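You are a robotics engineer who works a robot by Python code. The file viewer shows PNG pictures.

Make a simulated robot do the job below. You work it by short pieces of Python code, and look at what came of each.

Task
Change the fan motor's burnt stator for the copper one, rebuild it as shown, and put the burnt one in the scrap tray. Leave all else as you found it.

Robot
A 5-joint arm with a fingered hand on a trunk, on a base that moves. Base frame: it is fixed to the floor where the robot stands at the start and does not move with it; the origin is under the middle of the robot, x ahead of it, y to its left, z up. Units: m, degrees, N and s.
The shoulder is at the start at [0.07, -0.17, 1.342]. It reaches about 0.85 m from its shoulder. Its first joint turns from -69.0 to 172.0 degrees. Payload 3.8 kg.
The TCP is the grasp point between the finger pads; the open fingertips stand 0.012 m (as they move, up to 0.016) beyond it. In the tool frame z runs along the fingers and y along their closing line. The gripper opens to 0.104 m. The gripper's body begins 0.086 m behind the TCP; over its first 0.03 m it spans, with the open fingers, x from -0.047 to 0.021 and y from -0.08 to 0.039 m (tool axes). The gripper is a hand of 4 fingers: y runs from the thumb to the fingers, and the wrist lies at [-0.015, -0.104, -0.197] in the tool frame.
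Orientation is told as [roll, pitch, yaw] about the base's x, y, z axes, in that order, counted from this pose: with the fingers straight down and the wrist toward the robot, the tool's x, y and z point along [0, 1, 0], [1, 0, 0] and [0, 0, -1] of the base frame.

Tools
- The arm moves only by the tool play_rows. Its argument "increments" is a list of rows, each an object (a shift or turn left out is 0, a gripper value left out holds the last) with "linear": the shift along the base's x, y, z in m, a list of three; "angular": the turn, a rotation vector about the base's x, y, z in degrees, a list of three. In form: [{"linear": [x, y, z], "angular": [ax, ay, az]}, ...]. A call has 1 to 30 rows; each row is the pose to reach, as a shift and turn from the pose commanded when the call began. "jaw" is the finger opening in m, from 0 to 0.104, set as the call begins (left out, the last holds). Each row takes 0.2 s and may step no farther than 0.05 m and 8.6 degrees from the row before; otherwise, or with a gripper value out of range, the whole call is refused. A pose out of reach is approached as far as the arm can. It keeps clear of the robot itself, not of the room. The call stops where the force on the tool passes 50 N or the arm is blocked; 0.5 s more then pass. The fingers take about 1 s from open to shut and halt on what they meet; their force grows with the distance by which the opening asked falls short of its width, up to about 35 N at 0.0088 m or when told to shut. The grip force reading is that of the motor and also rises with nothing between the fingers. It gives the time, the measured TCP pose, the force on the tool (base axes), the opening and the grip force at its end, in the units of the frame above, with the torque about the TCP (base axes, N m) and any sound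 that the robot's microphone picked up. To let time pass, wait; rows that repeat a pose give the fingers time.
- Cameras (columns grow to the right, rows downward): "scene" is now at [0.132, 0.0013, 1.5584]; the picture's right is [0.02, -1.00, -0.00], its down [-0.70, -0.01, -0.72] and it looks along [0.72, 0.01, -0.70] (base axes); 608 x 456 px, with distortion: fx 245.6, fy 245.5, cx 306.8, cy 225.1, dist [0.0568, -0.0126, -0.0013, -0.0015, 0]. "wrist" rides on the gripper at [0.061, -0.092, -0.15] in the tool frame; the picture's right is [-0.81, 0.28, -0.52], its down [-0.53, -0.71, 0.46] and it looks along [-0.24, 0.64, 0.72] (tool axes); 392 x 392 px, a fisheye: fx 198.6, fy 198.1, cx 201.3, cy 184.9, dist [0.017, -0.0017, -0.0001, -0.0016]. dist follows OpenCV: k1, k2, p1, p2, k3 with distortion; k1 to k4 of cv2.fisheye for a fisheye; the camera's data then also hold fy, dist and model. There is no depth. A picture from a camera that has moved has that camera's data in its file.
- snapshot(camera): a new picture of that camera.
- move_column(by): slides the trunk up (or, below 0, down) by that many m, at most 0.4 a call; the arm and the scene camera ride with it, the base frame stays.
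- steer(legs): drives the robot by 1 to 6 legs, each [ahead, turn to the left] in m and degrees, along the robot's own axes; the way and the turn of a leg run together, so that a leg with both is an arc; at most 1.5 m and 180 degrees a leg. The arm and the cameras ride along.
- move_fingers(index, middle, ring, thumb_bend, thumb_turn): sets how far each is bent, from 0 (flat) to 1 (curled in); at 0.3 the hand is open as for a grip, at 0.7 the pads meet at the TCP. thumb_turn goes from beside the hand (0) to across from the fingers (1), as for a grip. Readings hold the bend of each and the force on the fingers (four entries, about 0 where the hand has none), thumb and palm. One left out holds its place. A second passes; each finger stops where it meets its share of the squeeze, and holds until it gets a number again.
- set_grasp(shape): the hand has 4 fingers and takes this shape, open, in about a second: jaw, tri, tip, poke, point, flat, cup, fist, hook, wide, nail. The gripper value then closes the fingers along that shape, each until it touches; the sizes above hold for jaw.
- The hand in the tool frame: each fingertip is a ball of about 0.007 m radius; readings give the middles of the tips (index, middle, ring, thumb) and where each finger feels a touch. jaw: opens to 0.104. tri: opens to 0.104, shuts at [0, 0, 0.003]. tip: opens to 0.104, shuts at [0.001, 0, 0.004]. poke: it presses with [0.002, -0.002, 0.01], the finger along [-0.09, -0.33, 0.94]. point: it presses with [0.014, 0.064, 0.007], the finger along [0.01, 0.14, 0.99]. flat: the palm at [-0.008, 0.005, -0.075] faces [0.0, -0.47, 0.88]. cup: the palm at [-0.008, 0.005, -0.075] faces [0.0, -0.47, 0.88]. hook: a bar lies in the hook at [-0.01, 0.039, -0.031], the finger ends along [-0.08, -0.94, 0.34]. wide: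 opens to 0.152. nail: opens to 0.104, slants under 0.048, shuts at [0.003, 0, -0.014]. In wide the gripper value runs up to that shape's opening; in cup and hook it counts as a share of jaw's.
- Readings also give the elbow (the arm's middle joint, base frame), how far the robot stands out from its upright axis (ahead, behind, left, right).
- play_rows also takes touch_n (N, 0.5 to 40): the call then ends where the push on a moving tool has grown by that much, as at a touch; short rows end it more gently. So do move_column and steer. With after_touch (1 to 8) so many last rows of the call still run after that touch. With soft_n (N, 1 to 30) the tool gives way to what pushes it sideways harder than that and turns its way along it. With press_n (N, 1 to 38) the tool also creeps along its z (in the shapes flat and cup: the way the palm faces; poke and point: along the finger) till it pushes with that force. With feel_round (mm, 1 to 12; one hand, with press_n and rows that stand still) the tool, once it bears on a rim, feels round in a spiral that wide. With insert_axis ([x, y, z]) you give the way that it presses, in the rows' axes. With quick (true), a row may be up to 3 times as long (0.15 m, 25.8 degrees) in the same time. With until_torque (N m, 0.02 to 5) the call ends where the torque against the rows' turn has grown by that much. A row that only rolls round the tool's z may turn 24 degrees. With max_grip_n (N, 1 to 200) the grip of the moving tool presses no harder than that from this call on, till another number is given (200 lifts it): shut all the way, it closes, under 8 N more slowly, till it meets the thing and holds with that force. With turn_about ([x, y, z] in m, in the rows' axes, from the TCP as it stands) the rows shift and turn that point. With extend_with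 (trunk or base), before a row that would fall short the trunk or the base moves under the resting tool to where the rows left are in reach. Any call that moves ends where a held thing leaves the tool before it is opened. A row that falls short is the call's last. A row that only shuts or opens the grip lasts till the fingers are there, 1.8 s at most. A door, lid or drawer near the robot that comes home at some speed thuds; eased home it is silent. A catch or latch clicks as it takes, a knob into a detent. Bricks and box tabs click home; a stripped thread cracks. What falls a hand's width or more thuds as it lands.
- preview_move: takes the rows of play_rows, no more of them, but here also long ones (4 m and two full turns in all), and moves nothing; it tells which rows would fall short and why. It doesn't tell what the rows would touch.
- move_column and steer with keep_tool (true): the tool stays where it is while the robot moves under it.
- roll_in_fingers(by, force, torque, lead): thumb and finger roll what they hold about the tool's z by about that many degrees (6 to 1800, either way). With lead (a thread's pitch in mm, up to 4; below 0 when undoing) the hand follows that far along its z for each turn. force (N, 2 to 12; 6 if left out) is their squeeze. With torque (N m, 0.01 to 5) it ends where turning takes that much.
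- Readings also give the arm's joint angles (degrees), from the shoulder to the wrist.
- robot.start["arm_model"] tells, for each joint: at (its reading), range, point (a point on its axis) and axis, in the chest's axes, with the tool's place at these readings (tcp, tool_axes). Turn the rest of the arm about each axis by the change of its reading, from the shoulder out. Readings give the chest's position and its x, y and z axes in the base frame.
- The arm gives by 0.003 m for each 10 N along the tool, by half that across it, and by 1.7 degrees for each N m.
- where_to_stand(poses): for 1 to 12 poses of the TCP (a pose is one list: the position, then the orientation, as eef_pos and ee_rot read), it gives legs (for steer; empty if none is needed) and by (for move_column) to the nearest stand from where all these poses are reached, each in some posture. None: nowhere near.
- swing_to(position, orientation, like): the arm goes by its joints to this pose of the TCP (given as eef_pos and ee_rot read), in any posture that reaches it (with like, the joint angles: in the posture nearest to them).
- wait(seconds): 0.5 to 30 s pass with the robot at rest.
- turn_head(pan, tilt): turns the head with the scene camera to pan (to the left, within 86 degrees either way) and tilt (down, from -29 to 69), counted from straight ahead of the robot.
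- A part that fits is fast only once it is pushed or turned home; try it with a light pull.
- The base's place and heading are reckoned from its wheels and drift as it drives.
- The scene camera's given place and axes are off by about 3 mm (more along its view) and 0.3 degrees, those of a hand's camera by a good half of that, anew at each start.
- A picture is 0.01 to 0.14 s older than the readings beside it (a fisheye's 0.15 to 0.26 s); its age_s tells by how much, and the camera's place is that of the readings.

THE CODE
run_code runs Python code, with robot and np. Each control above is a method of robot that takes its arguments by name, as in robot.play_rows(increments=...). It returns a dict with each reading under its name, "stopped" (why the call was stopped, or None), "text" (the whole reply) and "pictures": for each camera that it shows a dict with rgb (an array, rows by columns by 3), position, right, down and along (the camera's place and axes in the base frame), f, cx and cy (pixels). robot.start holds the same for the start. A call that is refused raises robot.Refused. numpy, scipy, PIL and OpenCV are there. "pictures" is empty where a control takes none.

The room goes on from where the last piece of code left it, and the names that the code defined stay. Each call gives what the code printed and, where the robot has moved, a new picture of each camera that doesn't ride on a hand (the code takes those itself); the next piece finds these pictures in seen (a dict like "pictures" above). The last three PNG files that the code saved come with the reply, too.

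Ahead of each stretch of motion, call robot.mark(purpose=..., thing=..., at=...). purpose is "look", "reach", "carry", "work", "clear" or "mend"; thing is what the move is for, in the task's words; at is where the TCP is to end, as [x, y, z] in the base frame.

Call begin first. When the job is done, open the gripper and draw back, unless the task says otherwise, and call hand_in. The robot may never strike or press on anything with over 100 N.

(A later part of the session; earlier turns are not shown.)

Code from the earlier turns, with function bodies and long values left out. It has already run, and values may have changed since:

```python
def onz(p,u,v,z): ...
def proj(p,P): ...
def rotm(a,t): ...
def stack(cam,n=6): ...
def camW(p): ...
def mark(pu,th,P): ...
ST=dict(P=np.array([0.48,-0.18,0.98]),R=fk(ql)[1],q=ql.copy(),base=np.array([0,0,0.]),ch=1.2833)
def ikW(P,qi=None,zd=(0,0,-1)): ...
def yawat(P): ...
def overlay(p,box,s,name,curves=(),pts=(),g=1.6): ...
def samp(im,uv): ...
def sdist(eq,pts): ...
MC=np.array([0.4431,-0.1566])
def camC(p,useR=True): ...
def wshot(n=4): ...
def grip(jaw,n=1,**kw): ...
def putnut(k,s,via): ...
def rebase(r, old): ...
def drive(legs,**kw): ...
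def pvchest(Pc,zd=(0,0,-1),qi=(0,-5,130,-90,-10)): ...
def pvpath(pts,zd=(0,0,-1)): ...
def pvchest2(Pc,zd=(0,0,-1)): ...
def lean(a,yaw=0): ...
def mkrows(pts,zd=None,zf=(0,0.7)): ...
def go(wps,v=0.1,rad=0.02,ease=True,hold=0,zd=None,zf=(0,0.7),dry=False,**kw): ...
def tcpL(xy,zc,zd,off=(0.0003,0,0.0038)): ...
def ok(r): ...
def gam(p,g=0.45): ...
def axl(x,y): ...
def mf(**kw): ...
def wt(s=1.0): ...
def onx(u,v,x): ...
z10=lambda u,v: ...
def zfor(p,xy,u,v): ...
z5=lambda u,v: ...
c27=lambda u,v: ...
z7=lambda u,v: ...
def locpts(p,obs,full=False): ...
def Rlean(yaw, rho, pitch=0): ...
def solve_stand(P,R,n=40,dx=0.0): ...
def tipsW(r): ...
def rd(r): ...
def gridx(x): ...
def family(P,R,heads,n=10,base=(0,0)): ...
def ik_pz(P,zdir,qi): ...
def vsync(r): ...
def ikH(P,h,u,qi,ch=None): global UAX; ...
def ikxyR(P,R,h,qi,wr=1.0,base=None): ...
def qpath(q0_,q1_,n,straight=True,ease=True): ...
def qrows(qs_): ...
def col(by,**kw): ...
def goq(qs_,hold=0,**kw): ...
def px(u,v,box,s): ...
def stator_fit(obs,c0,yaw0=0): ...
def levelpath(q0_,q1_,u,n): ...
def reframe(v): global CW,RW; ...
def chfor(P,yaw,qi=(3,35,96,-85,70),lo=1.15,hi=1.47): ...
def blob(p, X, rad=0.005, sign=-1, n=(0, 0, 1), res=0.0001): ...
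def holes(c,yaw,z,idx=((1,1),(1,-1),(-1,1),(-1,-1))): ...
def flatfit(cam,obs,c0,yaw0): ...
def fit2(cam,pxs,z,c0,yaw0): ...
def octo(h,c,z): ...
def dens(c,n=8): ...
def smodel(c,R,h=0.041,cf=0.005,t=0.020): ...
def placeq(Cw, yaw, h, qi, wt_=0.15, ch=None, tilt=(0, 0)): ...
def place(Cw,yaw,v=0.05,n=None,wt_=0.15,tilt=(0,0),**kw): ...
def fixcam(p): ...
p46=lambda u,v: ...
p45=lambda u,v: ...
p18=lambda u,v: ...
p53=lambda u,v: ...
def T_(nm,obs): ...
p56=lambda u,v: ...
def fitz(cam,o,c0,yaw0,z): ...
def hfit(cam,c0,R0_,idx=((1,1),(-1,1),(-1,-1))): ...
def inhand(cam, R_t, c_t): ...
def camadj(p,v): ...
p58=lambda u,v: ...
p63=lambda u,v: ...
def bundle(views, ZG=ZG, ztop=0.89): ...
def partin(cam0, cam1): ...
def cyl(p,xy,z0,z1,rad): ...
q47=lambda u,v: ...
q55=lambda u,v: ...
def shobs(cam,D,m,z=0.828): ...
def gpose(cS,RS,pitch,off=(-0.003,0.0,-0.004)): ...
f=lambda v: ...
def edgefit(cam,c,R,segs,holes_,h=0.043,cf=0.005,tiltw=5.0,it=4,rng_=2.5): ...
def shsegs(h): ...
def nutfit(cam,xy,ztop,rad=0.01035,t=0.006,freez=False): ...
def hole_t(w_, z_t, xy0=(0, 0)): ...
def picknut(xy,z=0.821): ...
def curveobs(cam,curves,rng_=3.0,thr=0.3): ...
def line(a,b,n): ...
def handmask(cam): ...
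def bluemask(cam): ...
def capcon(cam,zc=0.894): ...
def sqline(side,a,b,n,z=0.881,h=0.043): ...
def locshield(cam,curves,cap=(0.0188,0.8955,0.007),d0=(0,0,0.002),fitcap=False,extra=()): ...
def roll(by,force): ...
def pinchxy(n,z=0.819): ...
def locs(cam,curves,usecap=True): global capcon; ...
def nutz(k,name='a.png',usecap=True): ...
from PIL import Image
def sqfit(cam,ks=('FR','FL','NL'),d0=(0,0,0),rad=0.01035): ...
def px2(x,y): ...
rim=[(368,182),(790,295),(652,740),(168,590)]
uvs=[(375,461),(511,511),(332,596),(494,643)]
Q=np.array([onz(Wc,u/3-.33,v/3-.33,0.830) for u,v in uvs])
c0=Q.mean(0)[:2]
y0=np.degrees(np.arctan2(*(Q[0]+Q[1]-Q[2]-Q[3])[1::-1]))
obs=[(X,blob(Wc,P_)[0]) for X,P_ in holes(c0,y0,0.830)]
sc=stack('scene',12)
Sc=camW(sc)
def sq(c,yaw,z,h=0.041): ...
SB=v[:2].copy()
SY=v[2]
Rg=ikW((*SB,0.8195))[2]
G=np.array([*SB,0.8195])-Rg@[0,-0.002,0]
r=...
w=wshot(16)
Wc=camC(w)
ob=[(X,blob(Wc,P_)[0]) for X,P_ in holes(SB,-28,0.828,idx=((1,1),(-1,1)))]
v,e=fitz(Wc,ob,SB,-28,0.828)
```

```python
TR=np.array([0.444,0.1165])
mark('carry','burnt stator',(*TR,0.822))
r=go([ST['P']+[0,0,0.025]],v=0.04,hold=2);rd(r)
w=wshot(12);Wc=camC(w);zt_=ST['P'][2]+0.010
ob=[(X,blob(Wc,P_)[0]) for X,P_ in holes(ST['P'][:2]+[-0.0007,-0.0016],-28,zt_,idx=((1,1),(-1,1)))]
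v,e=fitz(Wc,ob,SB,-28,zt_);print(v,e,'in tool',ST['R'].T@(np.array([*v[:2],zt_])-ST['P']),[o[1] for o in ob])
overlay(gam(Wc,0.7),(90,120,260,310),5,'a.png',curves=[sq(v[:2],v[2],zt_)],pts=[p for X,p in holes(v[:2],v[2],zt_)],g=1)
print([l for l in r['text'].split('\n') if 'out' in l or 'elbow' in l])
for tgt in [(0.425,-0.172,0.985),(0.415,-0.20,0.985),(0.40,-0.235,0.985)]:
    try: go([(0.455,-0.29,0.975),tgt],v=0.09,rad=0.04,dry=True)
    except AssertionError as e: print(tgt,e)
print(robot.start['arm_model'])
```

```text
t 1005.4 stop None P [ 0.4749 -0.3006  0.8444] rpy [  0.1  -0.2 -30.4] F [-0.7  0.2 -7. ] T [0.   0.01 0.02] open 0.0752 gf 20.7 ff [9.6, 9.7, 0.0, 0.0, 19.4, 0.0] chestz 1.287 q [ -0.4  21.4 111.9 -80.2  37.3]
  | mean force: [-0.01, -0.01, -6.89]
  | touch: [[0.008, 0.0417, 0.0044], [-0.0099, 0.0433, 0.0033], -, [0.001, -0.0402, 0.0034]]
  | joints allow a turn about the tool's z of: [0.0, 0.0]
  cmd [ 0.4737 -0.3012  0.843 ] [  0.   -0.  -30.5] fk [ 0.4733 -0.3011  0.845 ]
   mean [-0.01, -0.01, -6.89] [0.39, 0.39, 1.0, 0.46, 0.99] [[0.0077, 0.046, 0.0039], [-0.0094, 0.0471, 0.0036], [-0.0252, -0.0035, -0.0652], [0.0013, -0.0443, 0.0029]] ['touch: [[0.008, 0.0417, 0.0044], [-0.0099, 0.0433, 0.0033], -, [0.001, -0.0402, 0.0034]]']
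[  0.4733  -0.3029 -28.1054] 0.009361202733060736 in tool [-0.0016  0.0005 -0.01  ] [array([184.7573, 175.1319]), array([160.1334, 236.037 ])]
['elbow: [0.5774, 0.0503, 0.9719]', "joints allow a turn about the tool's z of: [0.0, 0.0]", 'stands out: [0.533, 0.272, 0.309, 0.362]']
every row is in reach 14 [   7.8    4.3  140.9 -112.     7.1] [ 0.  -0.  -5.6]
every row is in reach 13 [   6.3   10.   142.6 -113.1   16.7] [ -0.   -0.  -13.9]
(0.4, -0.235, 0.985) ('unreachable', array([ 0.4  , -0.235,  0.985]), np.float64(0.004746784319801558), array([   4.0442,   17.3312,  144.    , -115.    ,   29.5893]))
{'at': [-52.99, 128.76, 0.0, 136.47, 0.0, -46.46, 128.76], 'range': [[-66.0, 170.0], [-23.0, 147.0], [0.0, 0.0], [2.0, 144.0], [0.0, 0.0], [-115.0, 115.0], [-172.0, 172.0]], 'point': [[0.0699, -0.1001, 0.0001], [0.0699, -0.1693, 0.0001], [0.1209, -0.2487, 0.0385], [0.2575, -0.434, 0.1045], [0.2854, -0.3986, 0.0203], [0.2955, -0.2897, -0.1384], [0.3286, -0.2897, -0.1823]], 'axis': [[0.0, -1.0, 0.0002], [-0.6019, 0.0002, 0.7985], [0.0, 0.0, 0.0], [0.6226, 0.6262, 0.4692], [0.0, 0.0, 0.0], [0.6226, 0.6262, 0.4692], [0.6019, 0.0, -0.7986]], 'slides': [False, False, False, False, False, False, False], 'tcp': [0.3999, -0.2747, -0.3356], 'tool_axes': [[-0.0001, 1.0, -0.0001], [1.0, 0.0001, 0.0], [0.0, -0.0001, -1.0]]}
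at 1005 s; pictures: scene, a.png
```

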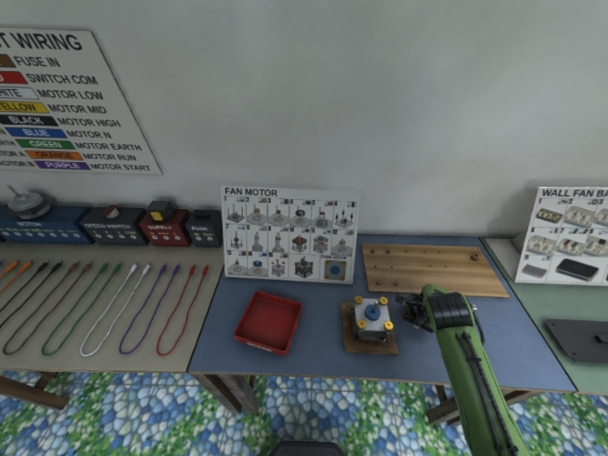

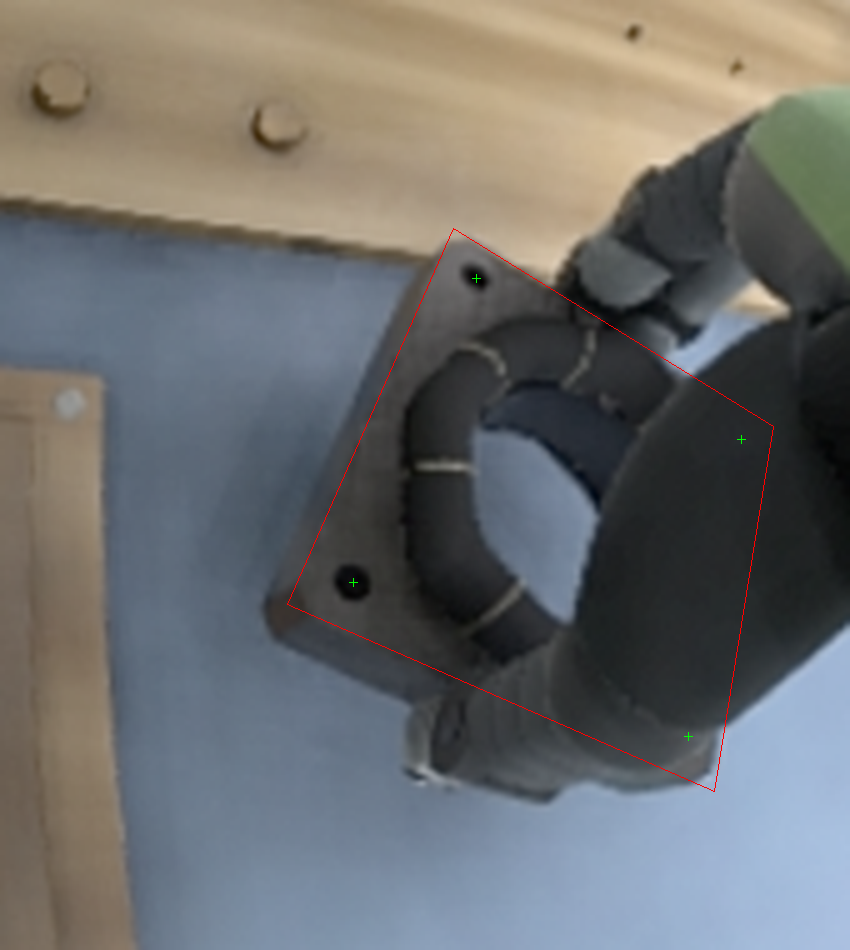

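```python
r=go([(0.46,-0.295,0.975),(0.425,-0.172,0.985)],v=0.08,rad=0.04,hold=1);rd(r)
assert r['stopped'] is None and r['eef_pos'][2]>0.98 and r['force'][2]<-4
th=np.degrees(np.arctan2(TR[1]-ST['base'][1],TR[0]-ST['base'][0])-np.arctan2(ST['P'][1]-ST['base'][1],ST['P'][0]-ST['base'][0]));print(th)
r=drive([[0,float(th)]]);rd(r)
w=wshot(12);Wc=camC(w);sc=stack('scene',12);Sc=camW(sc)
RIM=np.array([onz(Sc0,*px2(*p),0.835) for p in rim]) if 'Sc0' in globals() else np.array([[0.5308,0.1728,0.835],[0.4932,0.0276,0.835],[0.358,0.0602,0.835],[0.3955,0.206,0.835]])
RIMc=np.vstack([RIM,RIM[:1]]);RIMf=np.vstack([np.linspace(RIMc[i],RIMc[i+1],10) for i in range(4)])
overlay(gam(Wc,0.7),(40,90,280,330),4,'a.png',curves=[RIMf],g=1)
u,v_=proj(Sc,(*TR,0.83))[0];u=int(u);v_=int(v_)
overlay(Sc,(u-80,v_-70,u+80,v_+60),6,'b.png',curves=[RIMf],g=1.5);
```

```text
t 1009.3 stop None P [ 0.4247 -0.1716  0.9861] rpy [ 0.2 -0.2 -5.4] F [ 0.6 -0.3 -6.9] T [ 0.02 -0.01 -0.02] open 0.0759 gf 23.1 ff [9.4, 9.8, 0.0, 0.0, 19.1, 0.0] chestz 1.287 q [   7.8    4.1  141.4 -112.3    7. ]
  | touch: [[0.0074, 0.0426, 0.0047], [-0.009, 0.0433, 0.0047], -, [0.0007, -0.0394, 0.0025]]
  | joints allow a turn about the tool's z of: [0.0, 0.0]
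  cmd [ 0.425 -0.172  0.985] [ 0.  -0.  -5.6] fk [ 0.4234 -0.1707  0.9864]
   mean None [0.4, 0.39, 1.0, 0.45, 0.99] [[0.0093, 0.0462, 0.0046], [-0.0081, 0.0472, 0.0044], [-0.0252, -0.0035, -0.0652], [0.0001, -0.0453, 0.0031]] ['touch: [[0.0074, 0.0426, 0.0047], [-0.009, 0.0433, 0.0047], -, [0.0007, -0.0394, 0.0025]]']
36.711554652165034
t 1011.8 stop None P [0.4403 0.1268 0.9863] rpy [ 0.1 -0.1 32.3] F [ 0.1 -0.4 -6. ] T [0.   0.01 0.01] open 0.0752 gf 22.7 ff [11.7, 11.0, 0.0, 0.0, 22.7, 0.0] chestz 1.287 q [   7.8    4.2  141.3 -112.2    7.1]
  | touch: [[0.0086, 0.0422, 0.0047], [-0.0087, 0.0438, 0.0043], -, [0.001, -0.0406, 0.0027]]
base [ 0.0004  0.0014 38.5105] cmd [0.4414 0.1271 0.985 ] [ 0.  -0.  32.2]
   mean None [0.4, 0.39, 1.0, 0.45, 0.99] [[0.0089, 0.0461, 0.0054], [-0.0081, 0.0472, 0.0044], [-0.0252, -0.0035, -0.0652], [-0.0003, -0.044, 0.0031]] ['touch: [[0.0086, 0.0422, 0.0047], [-0.0087, 0.0438, 0.0043], -, [0.001, -0.0406, 0.0027]]']
at 1012 s; pictures: scene, a.png, b.png
```

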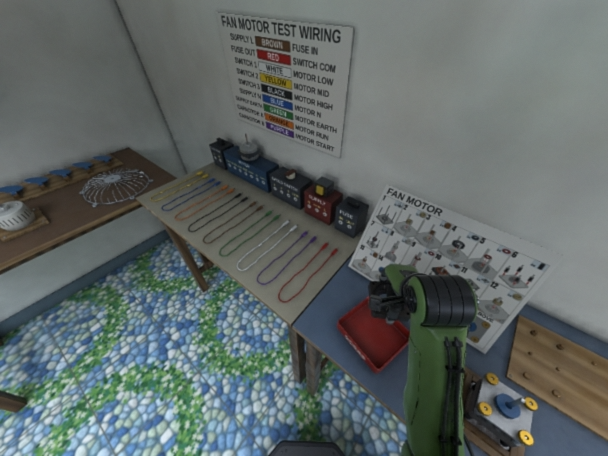

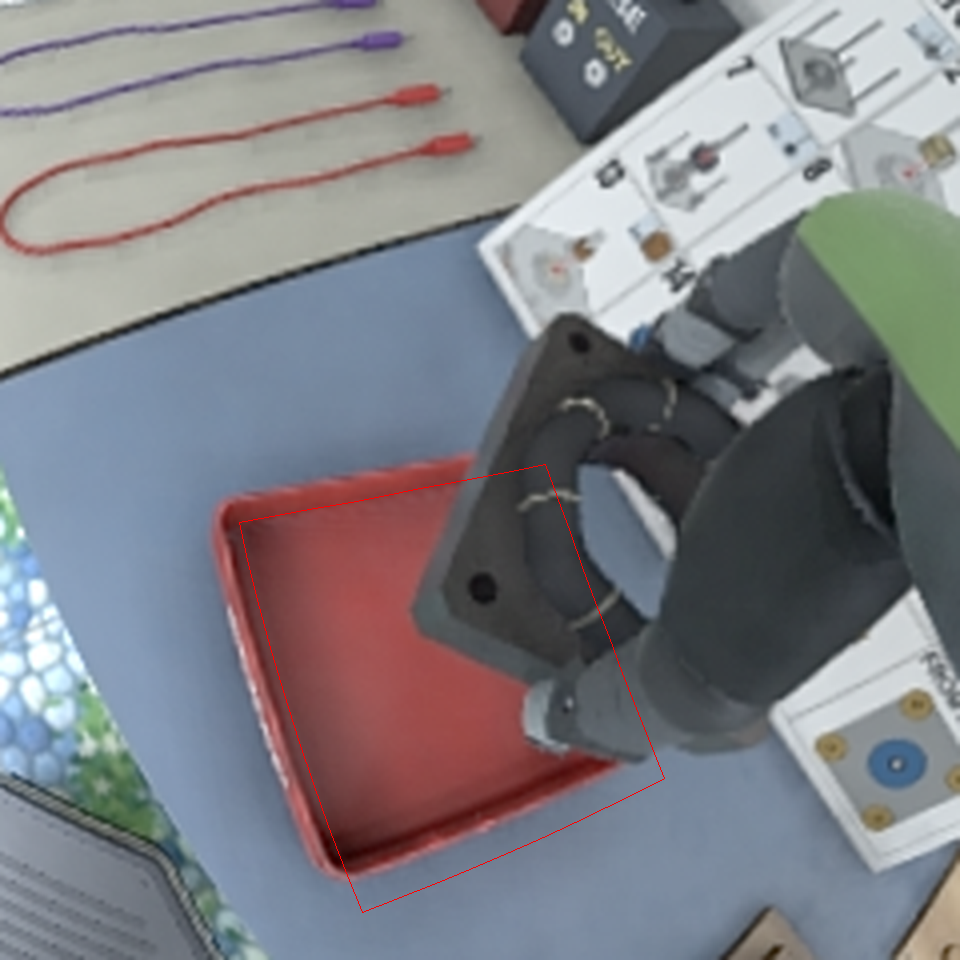

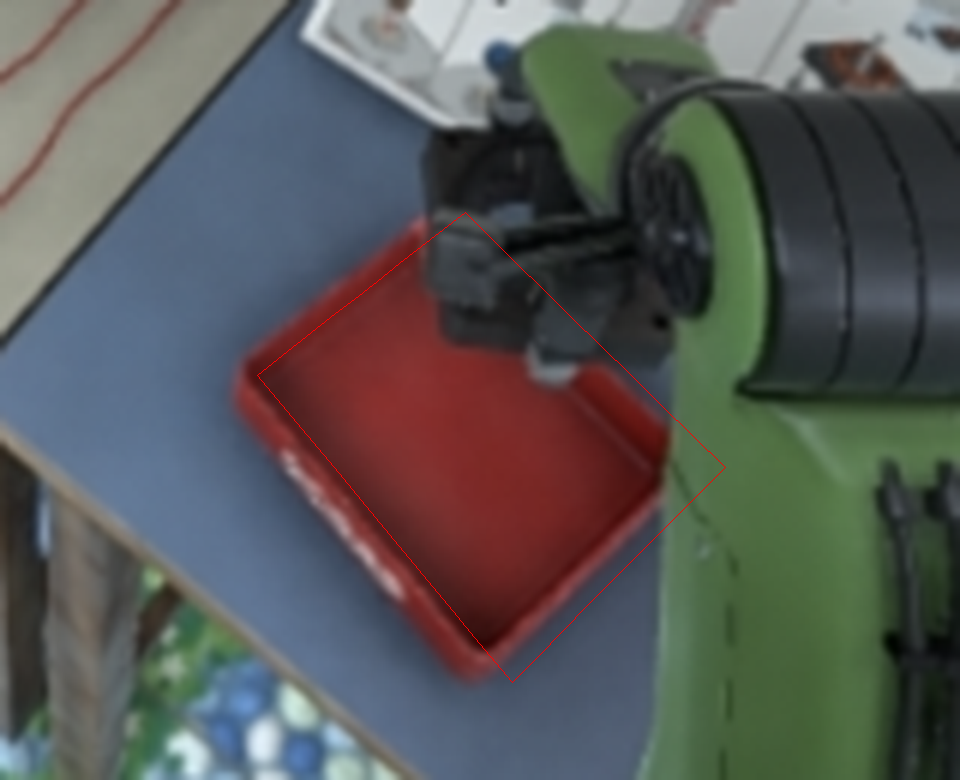

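```python
import cv2
from scipy.spatial import ConvexHull
from scipy.optimize import least_squares
def rrect(c,yaw,a,b,r,z):
    P=[]
    for k,(sx,sy) in enumerate(((1,1),(-1,1),(-1,-1),(1,-1))):
        t=np.radians(np.linspace(0,90,7)+90*k);P.append(np.c_[sx*(a-r)+r*np.cos(t),sy*(b-r)+r*np.sin(t)])
    P=np.vstack(P);P=np.vstack([P,P[:1]]);P=np.vstack([np.linspace(P[i],P[i+1],8 if np.linalg.norm(P[i]-P[i+1])>0.02 else 1,endpoint=False) for i in range(len(P)-1)]+[P[:1]])
    R=rotm([0,0,1],np.radians(yaw));return np.c_[P,np.zeros(len(P))]@R.T+[*c,z]
def redcon(p,c):
    im=np.asarray(p['rgb'],float);F=im[...,0]-im[...,2];U=4
    Fu=cv2.resize(F,None,fx=U,fy=U,interpolation=cv2.INTER_CUBIC);u,v=proj(p,(*c,0.81))[0]
    lo=np.percentile(F[int(v)-60:int(v)+60,max(0,int(u)-60):int(u)+60],15);hi=np.percentile(F[int(v)-60:int(v)+60,max(0,int(u)-60):int(u)+60],92)
    m=(Fu>(lo+hi)/2).astype(np.uint8);cs,_=cv2.findContours(m,cv2.RETR_EXTERNAL,cv2.CHAIN_APPROX_NONE)
    cs=[c_ for c_ in cs if np.linalg.norm(c_[:,0].mean(0)/U-[u,v])<70];c_=max(cs,key=cv2.contourArea)[:,0].astype(float)
    t=np.roll(c_,-6,0)-np.roll(c_,6,0);n=np.c_[-t[:,1],t[:,0]];n/=np.linalg.norm(n,axis=1)[:,None]+1e-9
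    P=(c_+0.5)/U-0.5
    if samp(F,P+3*n).mean()>samp(F,P-3*n).mean(): n=-n
    keep=samp(F,P+3*n)<lo*0.5
    return (P+n*0.5/U)[keep][::5]
def trayfit(cams,v0,free):
    cons=[redcon(p,v0[:2]) for p in cams];v0=np.array(v0,float)
    def model(v): return np.vstack([rrect(v[:2],v[2],v[3],v[4],0.009,v[5]),rrect(v[:2],v[2],v[3]-v[6],v[4]-v[6],0.007,0.801)])
    def f(x):
        v=v0.copy();v[free]=x;M=model(v);res=[]
        for p,con in zip(cams,cons): res.append(sdist(ConvexHull(proj(p,M)).equations,con))
        return np.concatenate(res+[[(v[3]-0.0698)/0.001,(v[4]-0.0753)/0.001,(v[6]-0.003)/0.001]])
    rr=least_squares(f,v0[free],x_scale=np.array([.001,.001,1,.001,.001,.001,.001])[free],loss='soft_l1',f_scale=.5);v=v0.copy();v[free]=rr.x
    print(v,[len(c) for c in cons],np.median(np.abs(rr.fun)));return v
v0=[0.439,0.127,-12.5,0.0698,0.0753,0.833,0.003]
tv=trayfit([Wc,Sc],v0,[0,1,2,3,4,5,6]);tw=trayfit([Wc],tv,[0,1,2]);ts=trayfit([Sc],tv,[0,1,2])
overlay(gam(Wc,0.7),(80,180,220,320),6,'a.png',curves=[rrect(tw[:2],tw[2],tw[3],tw[4],0.009,tw[5]),rrect(tw[:2],tw[2],tw[3]-0.006,tw[4]-0.006,0.005,0.804)],g=1)
overlay(Sc,(u-55,v_-50,u+55,v_+55),8,'b.png',curves=[rrect(ts[:2],ts[2],ts[3],ts[4],0.009,ts[5]),rrect(ts[:2],ts[2],ts[3]-0.006,ts[4]-0.006,0.005,0.804)],g=1.5);
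print(yawat((*tw[:2],0.86)),yawat((*tw[:2],0.822)))
```

```text
[  0.4432   0.1292 -13.3415   0.07     0.0754   0.8317  -0.0023] [187, 99] 0.19553216771912219
[  0.4429   0.1294 -13.3091   0.07     0.0754   0.8317  -0.0023] [188] 0.14297348398730492
[  0.4453   0.128  -14.0247   0.07     0.0754   0.8317  -0.0023] [99] 0.1828506779351926
(np.float64(34.04), np.float64(0.0), array([ -7.,   4., 126., -82.,   6.])) (np.float64(34.48), np.float64(0.0), array([ -9.,   3., 120., -74.,   6.]))
at 1012 s; pictures: a.png, b.png
```

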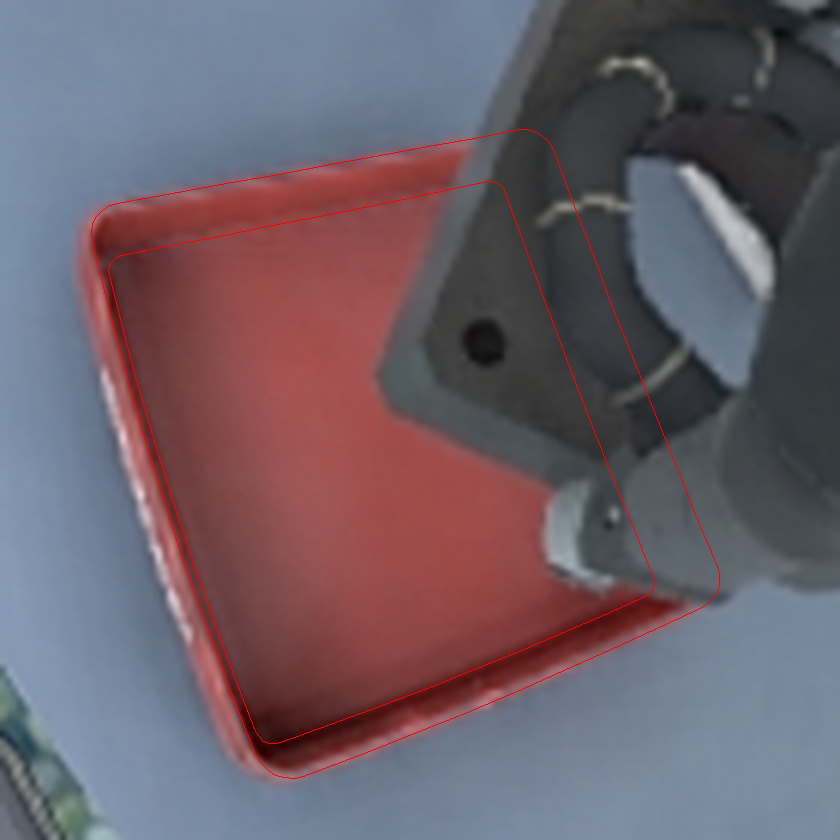

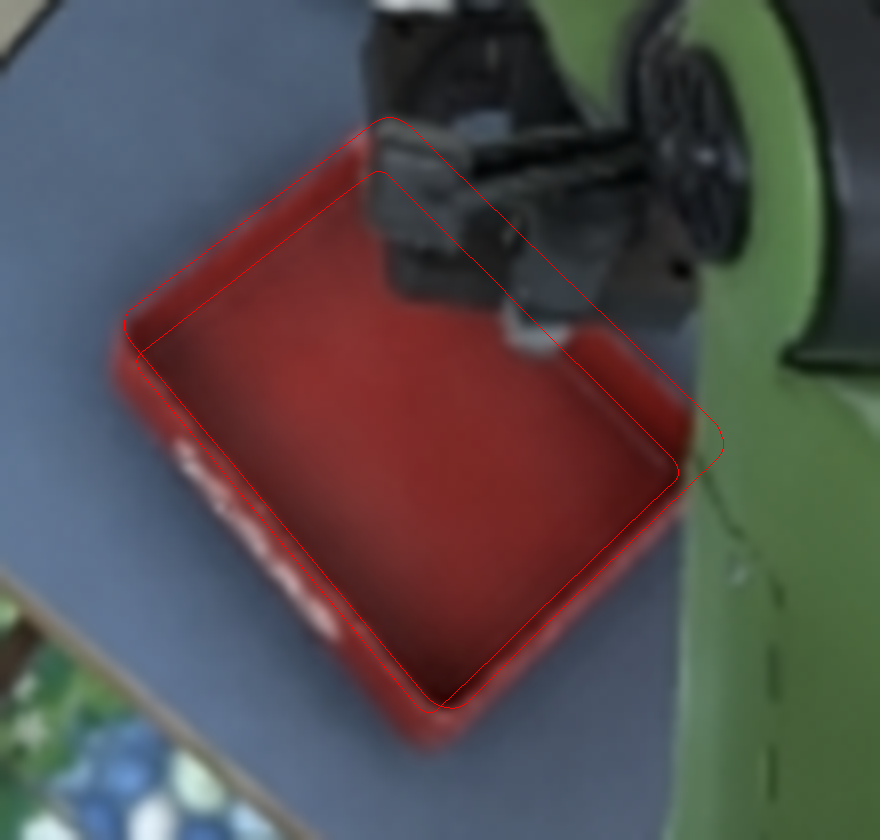

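```python
TC=np.array([0.4415,0.129]);Rg=ikW((*TC,0.822))[2];G=np.array([*TC,0.822])-Rg@[-0.0016,0.0005,0];print(G)
mark('carry','burnt stator',G)
r=go([(G[0],G[1],0.858)],v=0.08,hold=2);rd(r)
w=wshot(12);Wc=camC(w);sc=stack('scene',12);Sc=camW(sc)
tw=trayfit([Wc],tv,[0,1,2])
zt_=ST['P'][2]+0.010
ob=[(X,blob(Wc,P_)[0]) for X,P_ in holes(TC,36.5,zt_,idx=((1,1),(-1,1)))]
v,e=fitz(Wc,ob,TC,36.5,zt_);print(v,e,'in tool',ST['R'].T@(np.array([*v[:2],zt_])-ST['P']),[o[1] for o in ob])
overlay(gam(Wc,0.7),(70,120,290,340),5,'a.png',curves=[rrect(tw[:2],tw[2],tw[3],tw[4],0.009,tw[5]),rrect(tw[:2],tw[2],tw[3]-0.006,tw[4]-0.006,0.005,0.804),sq(v[:2],v[2],0.81)],g=1)
overlay(Sc,(u-55,v_-50,u+55,v_+55),8,'b.png',g=1.5);
```

```text
[0.4402 0.13   0.822 ]
t 1015.0 stop None P [0.4401 0.1288 0.8588] rpy [ 0.3 -0.5 34.5] F [ 0.3 -0.3 -7.5] T [0.01 0.04 0.05] open 0.0744 gf 20.2 ff [11.0, 10.2, 0.0, 0.0, 21.5, 0.1] chestz 1.287 q [ -7.8   3.3 126.1 -81.1   5.8]
  | mean force: [-0.02, 0.01, -7.12]
  | touch: [[0.0081, 0.0418, 0.0044], [-0.0097, 0.0426, 0.004], -, [0.0, -0.0398, 0.0026]]
  | joints allow a turn about the tool's z of: [0.0, 0.0]
  cmd [0.4402 0.13   0.858 ] [ 0.  -0.  34.5] fk [0.4391 0.1298 0.8587]
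   mean [-0.02, 0.01, -7.12] [0.4, 0.39, 1.0, 0.46, 0.99] [[0.009, 0.0456, 0.0037], [-0.0091, 0.0461, 0.0033], [-0.0252, -0.0035, -0.0652], [-0.0001, -0.0451, 0.0036]] ['touch: [[0.0081, 0.0418, 0.0044], [-0.0097, 0.0426, 0.004], -, [0.0, -0.0398, 0.0026]]']
[  0.4434   0.1289 -13.0911   0.07     0.0754   0.8317  -0.0023] [327] 0.4887494531592562
[ 0.4421  0.1284 37.4487] 0.20770843652846338 in tool [-0.0024  0.0007 -0.01  ] [array([185.3134, 175.3348]), array([161.2661, 237.0236])]
at 1015 s; pictures: scene, a.png, b.png
```

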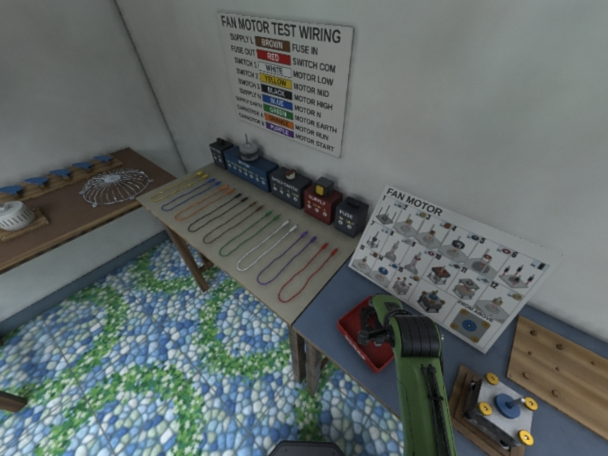

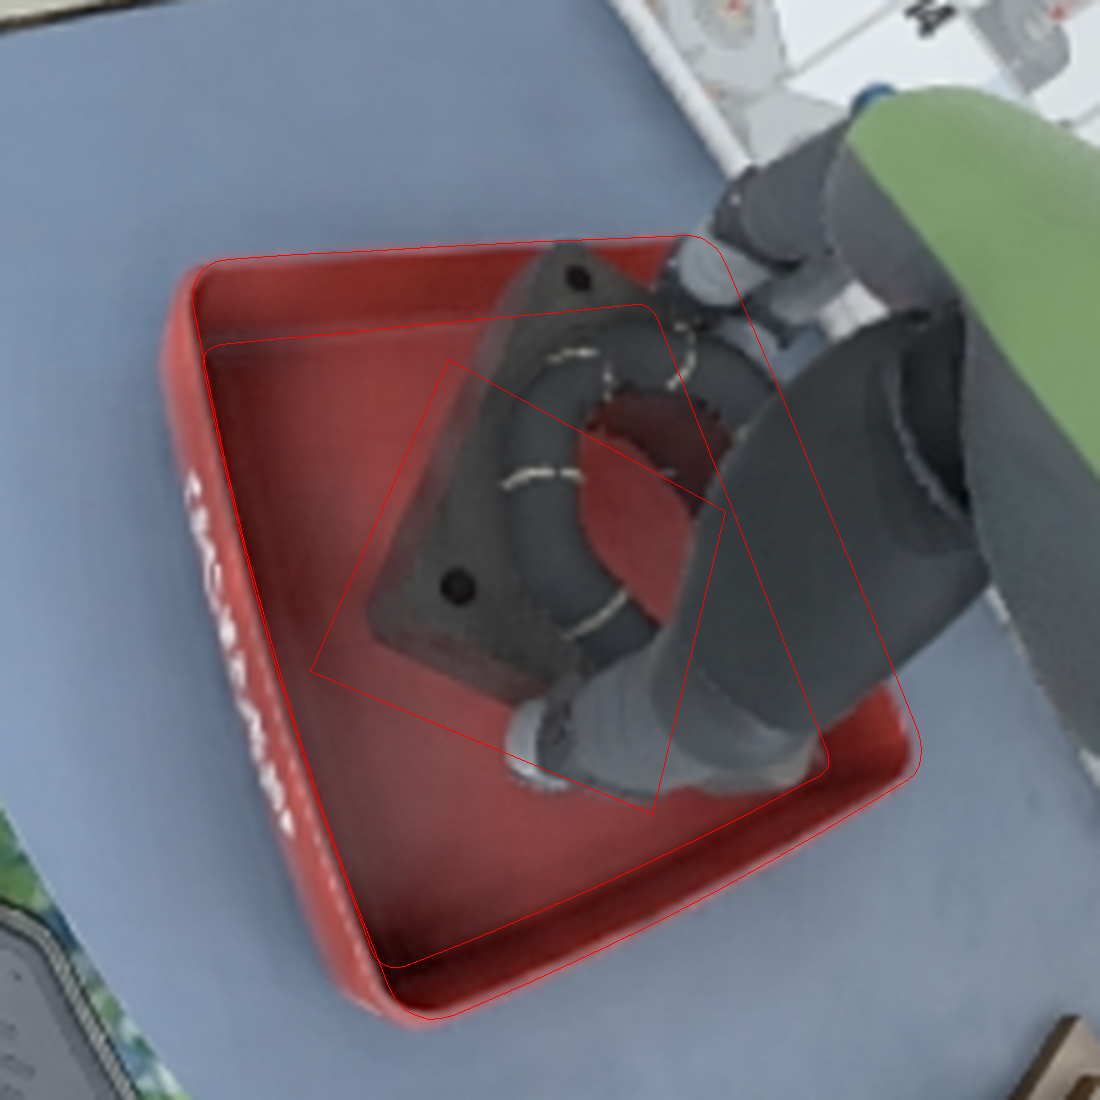

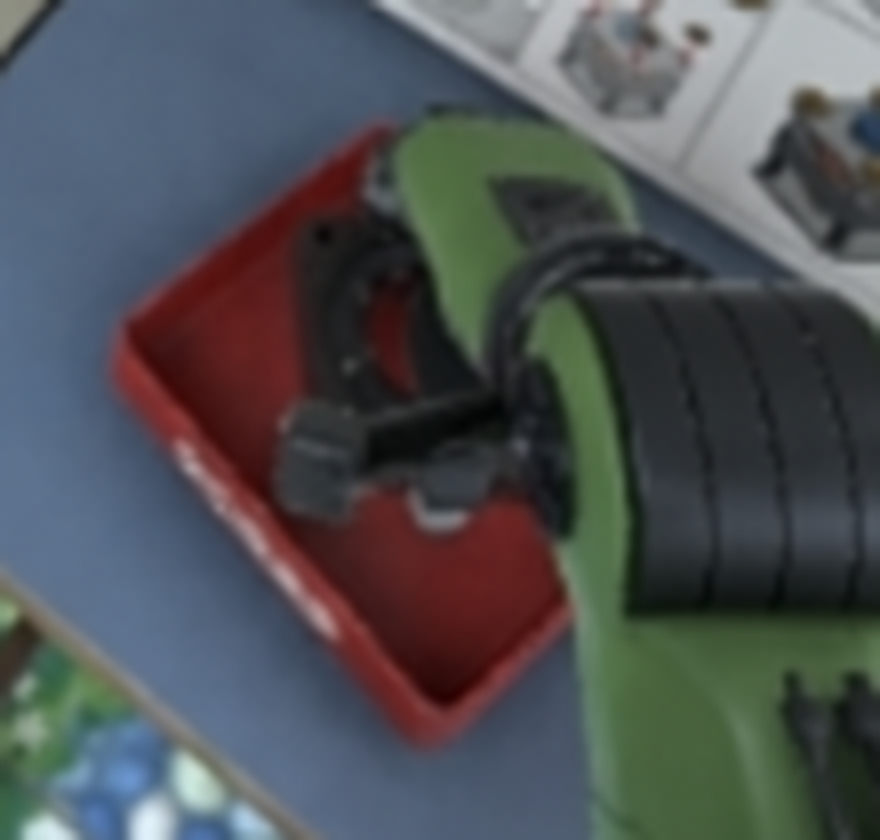

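```python
r=go([(G[0],G[1]+0.0003,0.815)],v=0.025,ease=False,touch_n=5,hold=1);rd(r)
w=wshot(8);Wc=camC(w)
overlay(gam(Wc,0.7),(70,100,310,340),4,'a.png',g=1);
```

```text
t 1017.4 stop stopped in row 10: the force on the tool changed by as much as was asked; the commanded pose now lies on the row's line, as far along as the tool got P [0.4405 0.128  0.8248] rpy [ 0.2 -0.2 34.8] F [ 0.2  0.  -6.5] T [-0.03 -0.03  0.02] open 0.0759 gf 15.2 ff [7.4, 7.4, 0.0, 0.0, 14.5, 0.0] chestz 1.2869 q [ -9.6   3.2 120.8 -74.2   5.4]
  | touch: [[0.0087, 0.0422, 0.0045], [-0.0088, 0.0427, 0.0031], -, [0.001, -0.0401, 0.0027]]
  | joints allow a turn about the tool's z of: [0.0, 0.0]
  | stopped in row 10: the force on the tool changed by as much as was asked; the commanded pose now lies on the row's line, as far along as the tool got
  cmd [0.4402 0.1303 0.8247] [-0.  -0.  34.9] fk [0.4394 0.1292 0.8254]
   mean None [0.4, 0.4, 1.0, 0.44, 0.99] [[0.0083, 0.0458, 0.004], [-0.0091, 0.0461, 0.0033], [-0.0252, -0.0035, -0.0652], [0.001, -0.0449, 0.0032]] ['touch: [[0.0087, 0.0422, 0.0045], [-0.0088, 0.0427, 0.0031], -, [0.001, -0.0401, 0.0027]]']
at 1017 s; pictures: scene, a.png
```

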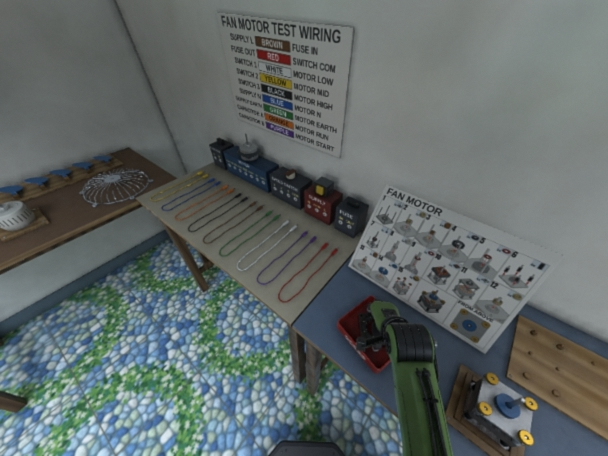

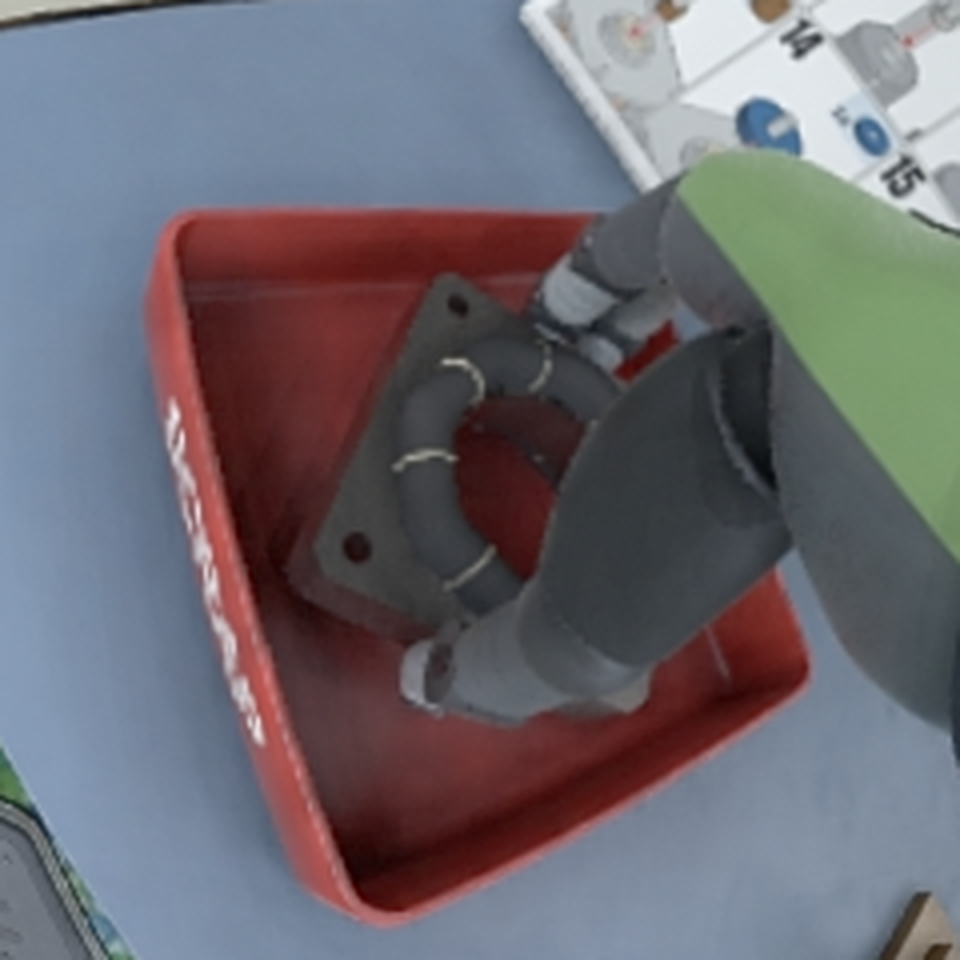

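```python
r=go([(ST['P'][0],ST['P'][1],0.8215)],v=0.015,ease=False,hold=2);rd(r)
print(r['mean force'])
if r['mean force'][2]>-3.5:
    mark('clear','burnt stator',(*ST['P'][:2],0.93))
    r=grip(0.090,n=1);rd(r)
    w=wshot(8);Wc=camC(w)
    overlay(gam(Wc,0.7),(70,100,310,340),4,'a.png',g=1)
```

```text
t 1018.7 stop None P [0.441  0.1289 0.8255] rpy [ 0.1 -0.4 34.8] F [ 0.2 -0.1  0.2] T [-0.02 -0.   -0.02] open 0.0742 gf 19.7 ff [8.5, 8.1, 0.0, 0.1, 16.8, 0.0] chestz 1.287 q [ -9.6   3.2 120.6 -73.7   5.4]
  | mean force: [-0.82, 0.48, 0.99]
  | touch: [[0.0084, 0.0417, 0.0035], [-0.0087, 0.0421, 0.0041], -, [0.0001, -0.04, 0.0032]]
  | joints allow a turn about the tool's z of: [0.0, 0.0]
  cmd [0.4402 0.1303 0.8215] [-0.  -0.  34.9] fk [0.4404 0.13   0.8251]
   mean [-0.82, 0.48, 0.99] [0.4, 0.39, 1.0, 0.45, 0.99] [[0.0088, 0.0463, 0.0034], [-0.0089, 0.0471, 0.0046], [-0.0252, -0.0035, -0.0652], [0.0003, -0.0448, 0.0022]] ['touch: [[0.0084, 0.0417, 0.0035], [-0.0087, 0.0421, 0.0041], -, [0.0001, -0.04, 0.0032]]']
[-0.82, 0.48, 0.99]
t 1021.2 stop None P [0.4413 0.1285 0.8259] rpy [ 0.1 -0.3 34.7] F [ 0.2 -0.7 -1.3] T [0.   0.   0.01] open 0.0906 gf 0.1 ff [0.0, 0.0, 0.0, 0.1, 0.1, 0.0] chestz 1.287 q [ -9.6   3.3 120.7 -73.8   5.4]
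  | mean force: [-0.1, 0.46, -1.5]
  | joints allow a turn about the tool's z of: [0.0, 0.0]
[[0.0078, 0.0518, 0.0043], [-0.0089, 0.0518, 0.0053], [-0.0251, -0.0064, -0.0571], [-0.0004, -0.0536, 0.0029]]
   mean [-0.1, 0.46, -1.5] [0.35, 0.35, 0.96, 0.36, 0.98] [[0.0078, 0.0518, 0.0043], [-0.0089, 0.0518, 0.0053], [-0.0251, -0.0064, -0.0571], [-0.0004, -0.0536, 0.0029]] []
at 1021 s; pictures: scene, a.png
```

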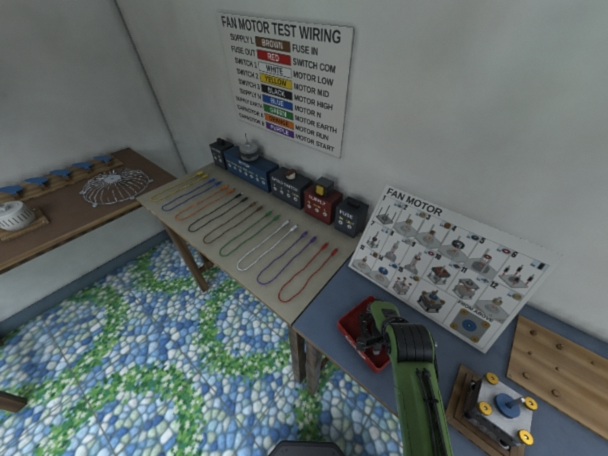

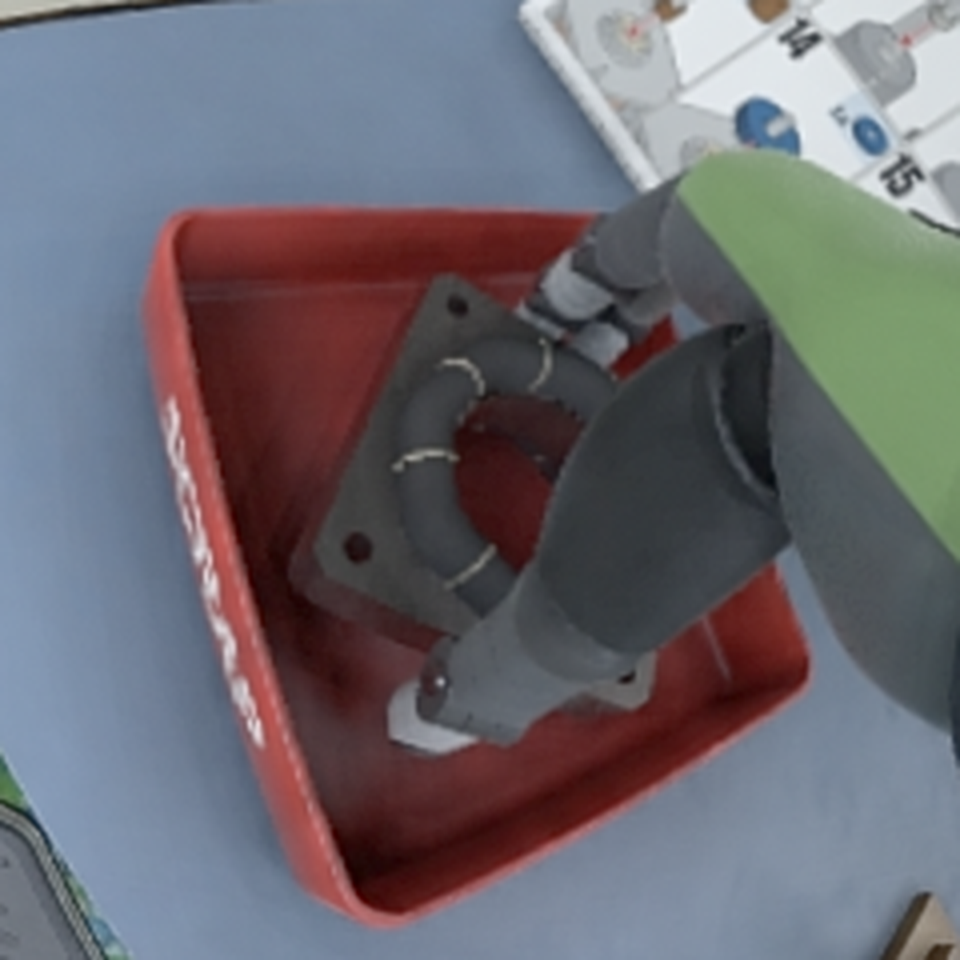

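```python
mark('clear','burnt stator',(ST['P'][0],ST['P'][1],0.985))
r=go([(ST['P'][0],ST['P'][1],0.88),(0.4414,0.1271,0.985)],v=0.09,rad=0.02,hold=2);rd(r)
w=wshot(16);Wc=camC(w);sc=stack('scene',16);Sc=camW(sc)
Image.fromarray(np.uint8(np.clip(gam(Wc,0.8)['rgb'],0,255))).resize((1176,1176),Image.BICUBIC).save('a.png')
overlay(Sc,(320,270,608,456),4,'b.png',g=1.5);
overlay(Sc,(440,355,560,456),9,'c.png',g=1.7);
```

```text
t 1024.0 stop None P [0.441  0.1261 0.9851] rpy [ 0.1 -0.5 32.3] F [-0.1  0.3 -0.2] T [0.01 0.   0.  ] open 0.0901 gf 0.1 ff [0.0, 0.0, 0.0, 0.0, 0.0, 0.0] chestz 1.287 q [   7.4    4.2  141.4 -111.5    7. ]
  | mean force: [-0.32, -0.12, -0.16]
  | joints allow a turn about the tool's z of: [0.0, 0.0]
  cmd [0.4414 0.1271 0.985 ] [-0.  -0.  32.2] fk [0.4402 0.1271 0.9855]
   mean [-0.32, -0.12, -0.16] [0.35, 0.35, 0.95, 0.36, 0.98] [[0.0078, 0.0518, 0.0043], [-0.0089, 0.0518, 0.0053], [-0.0247, -0.0072, -0.0562], [-0.0006, -0.0533, 0.0022]] []
at 1024 s; pictures: scene, a.png, b.png, c.png
```

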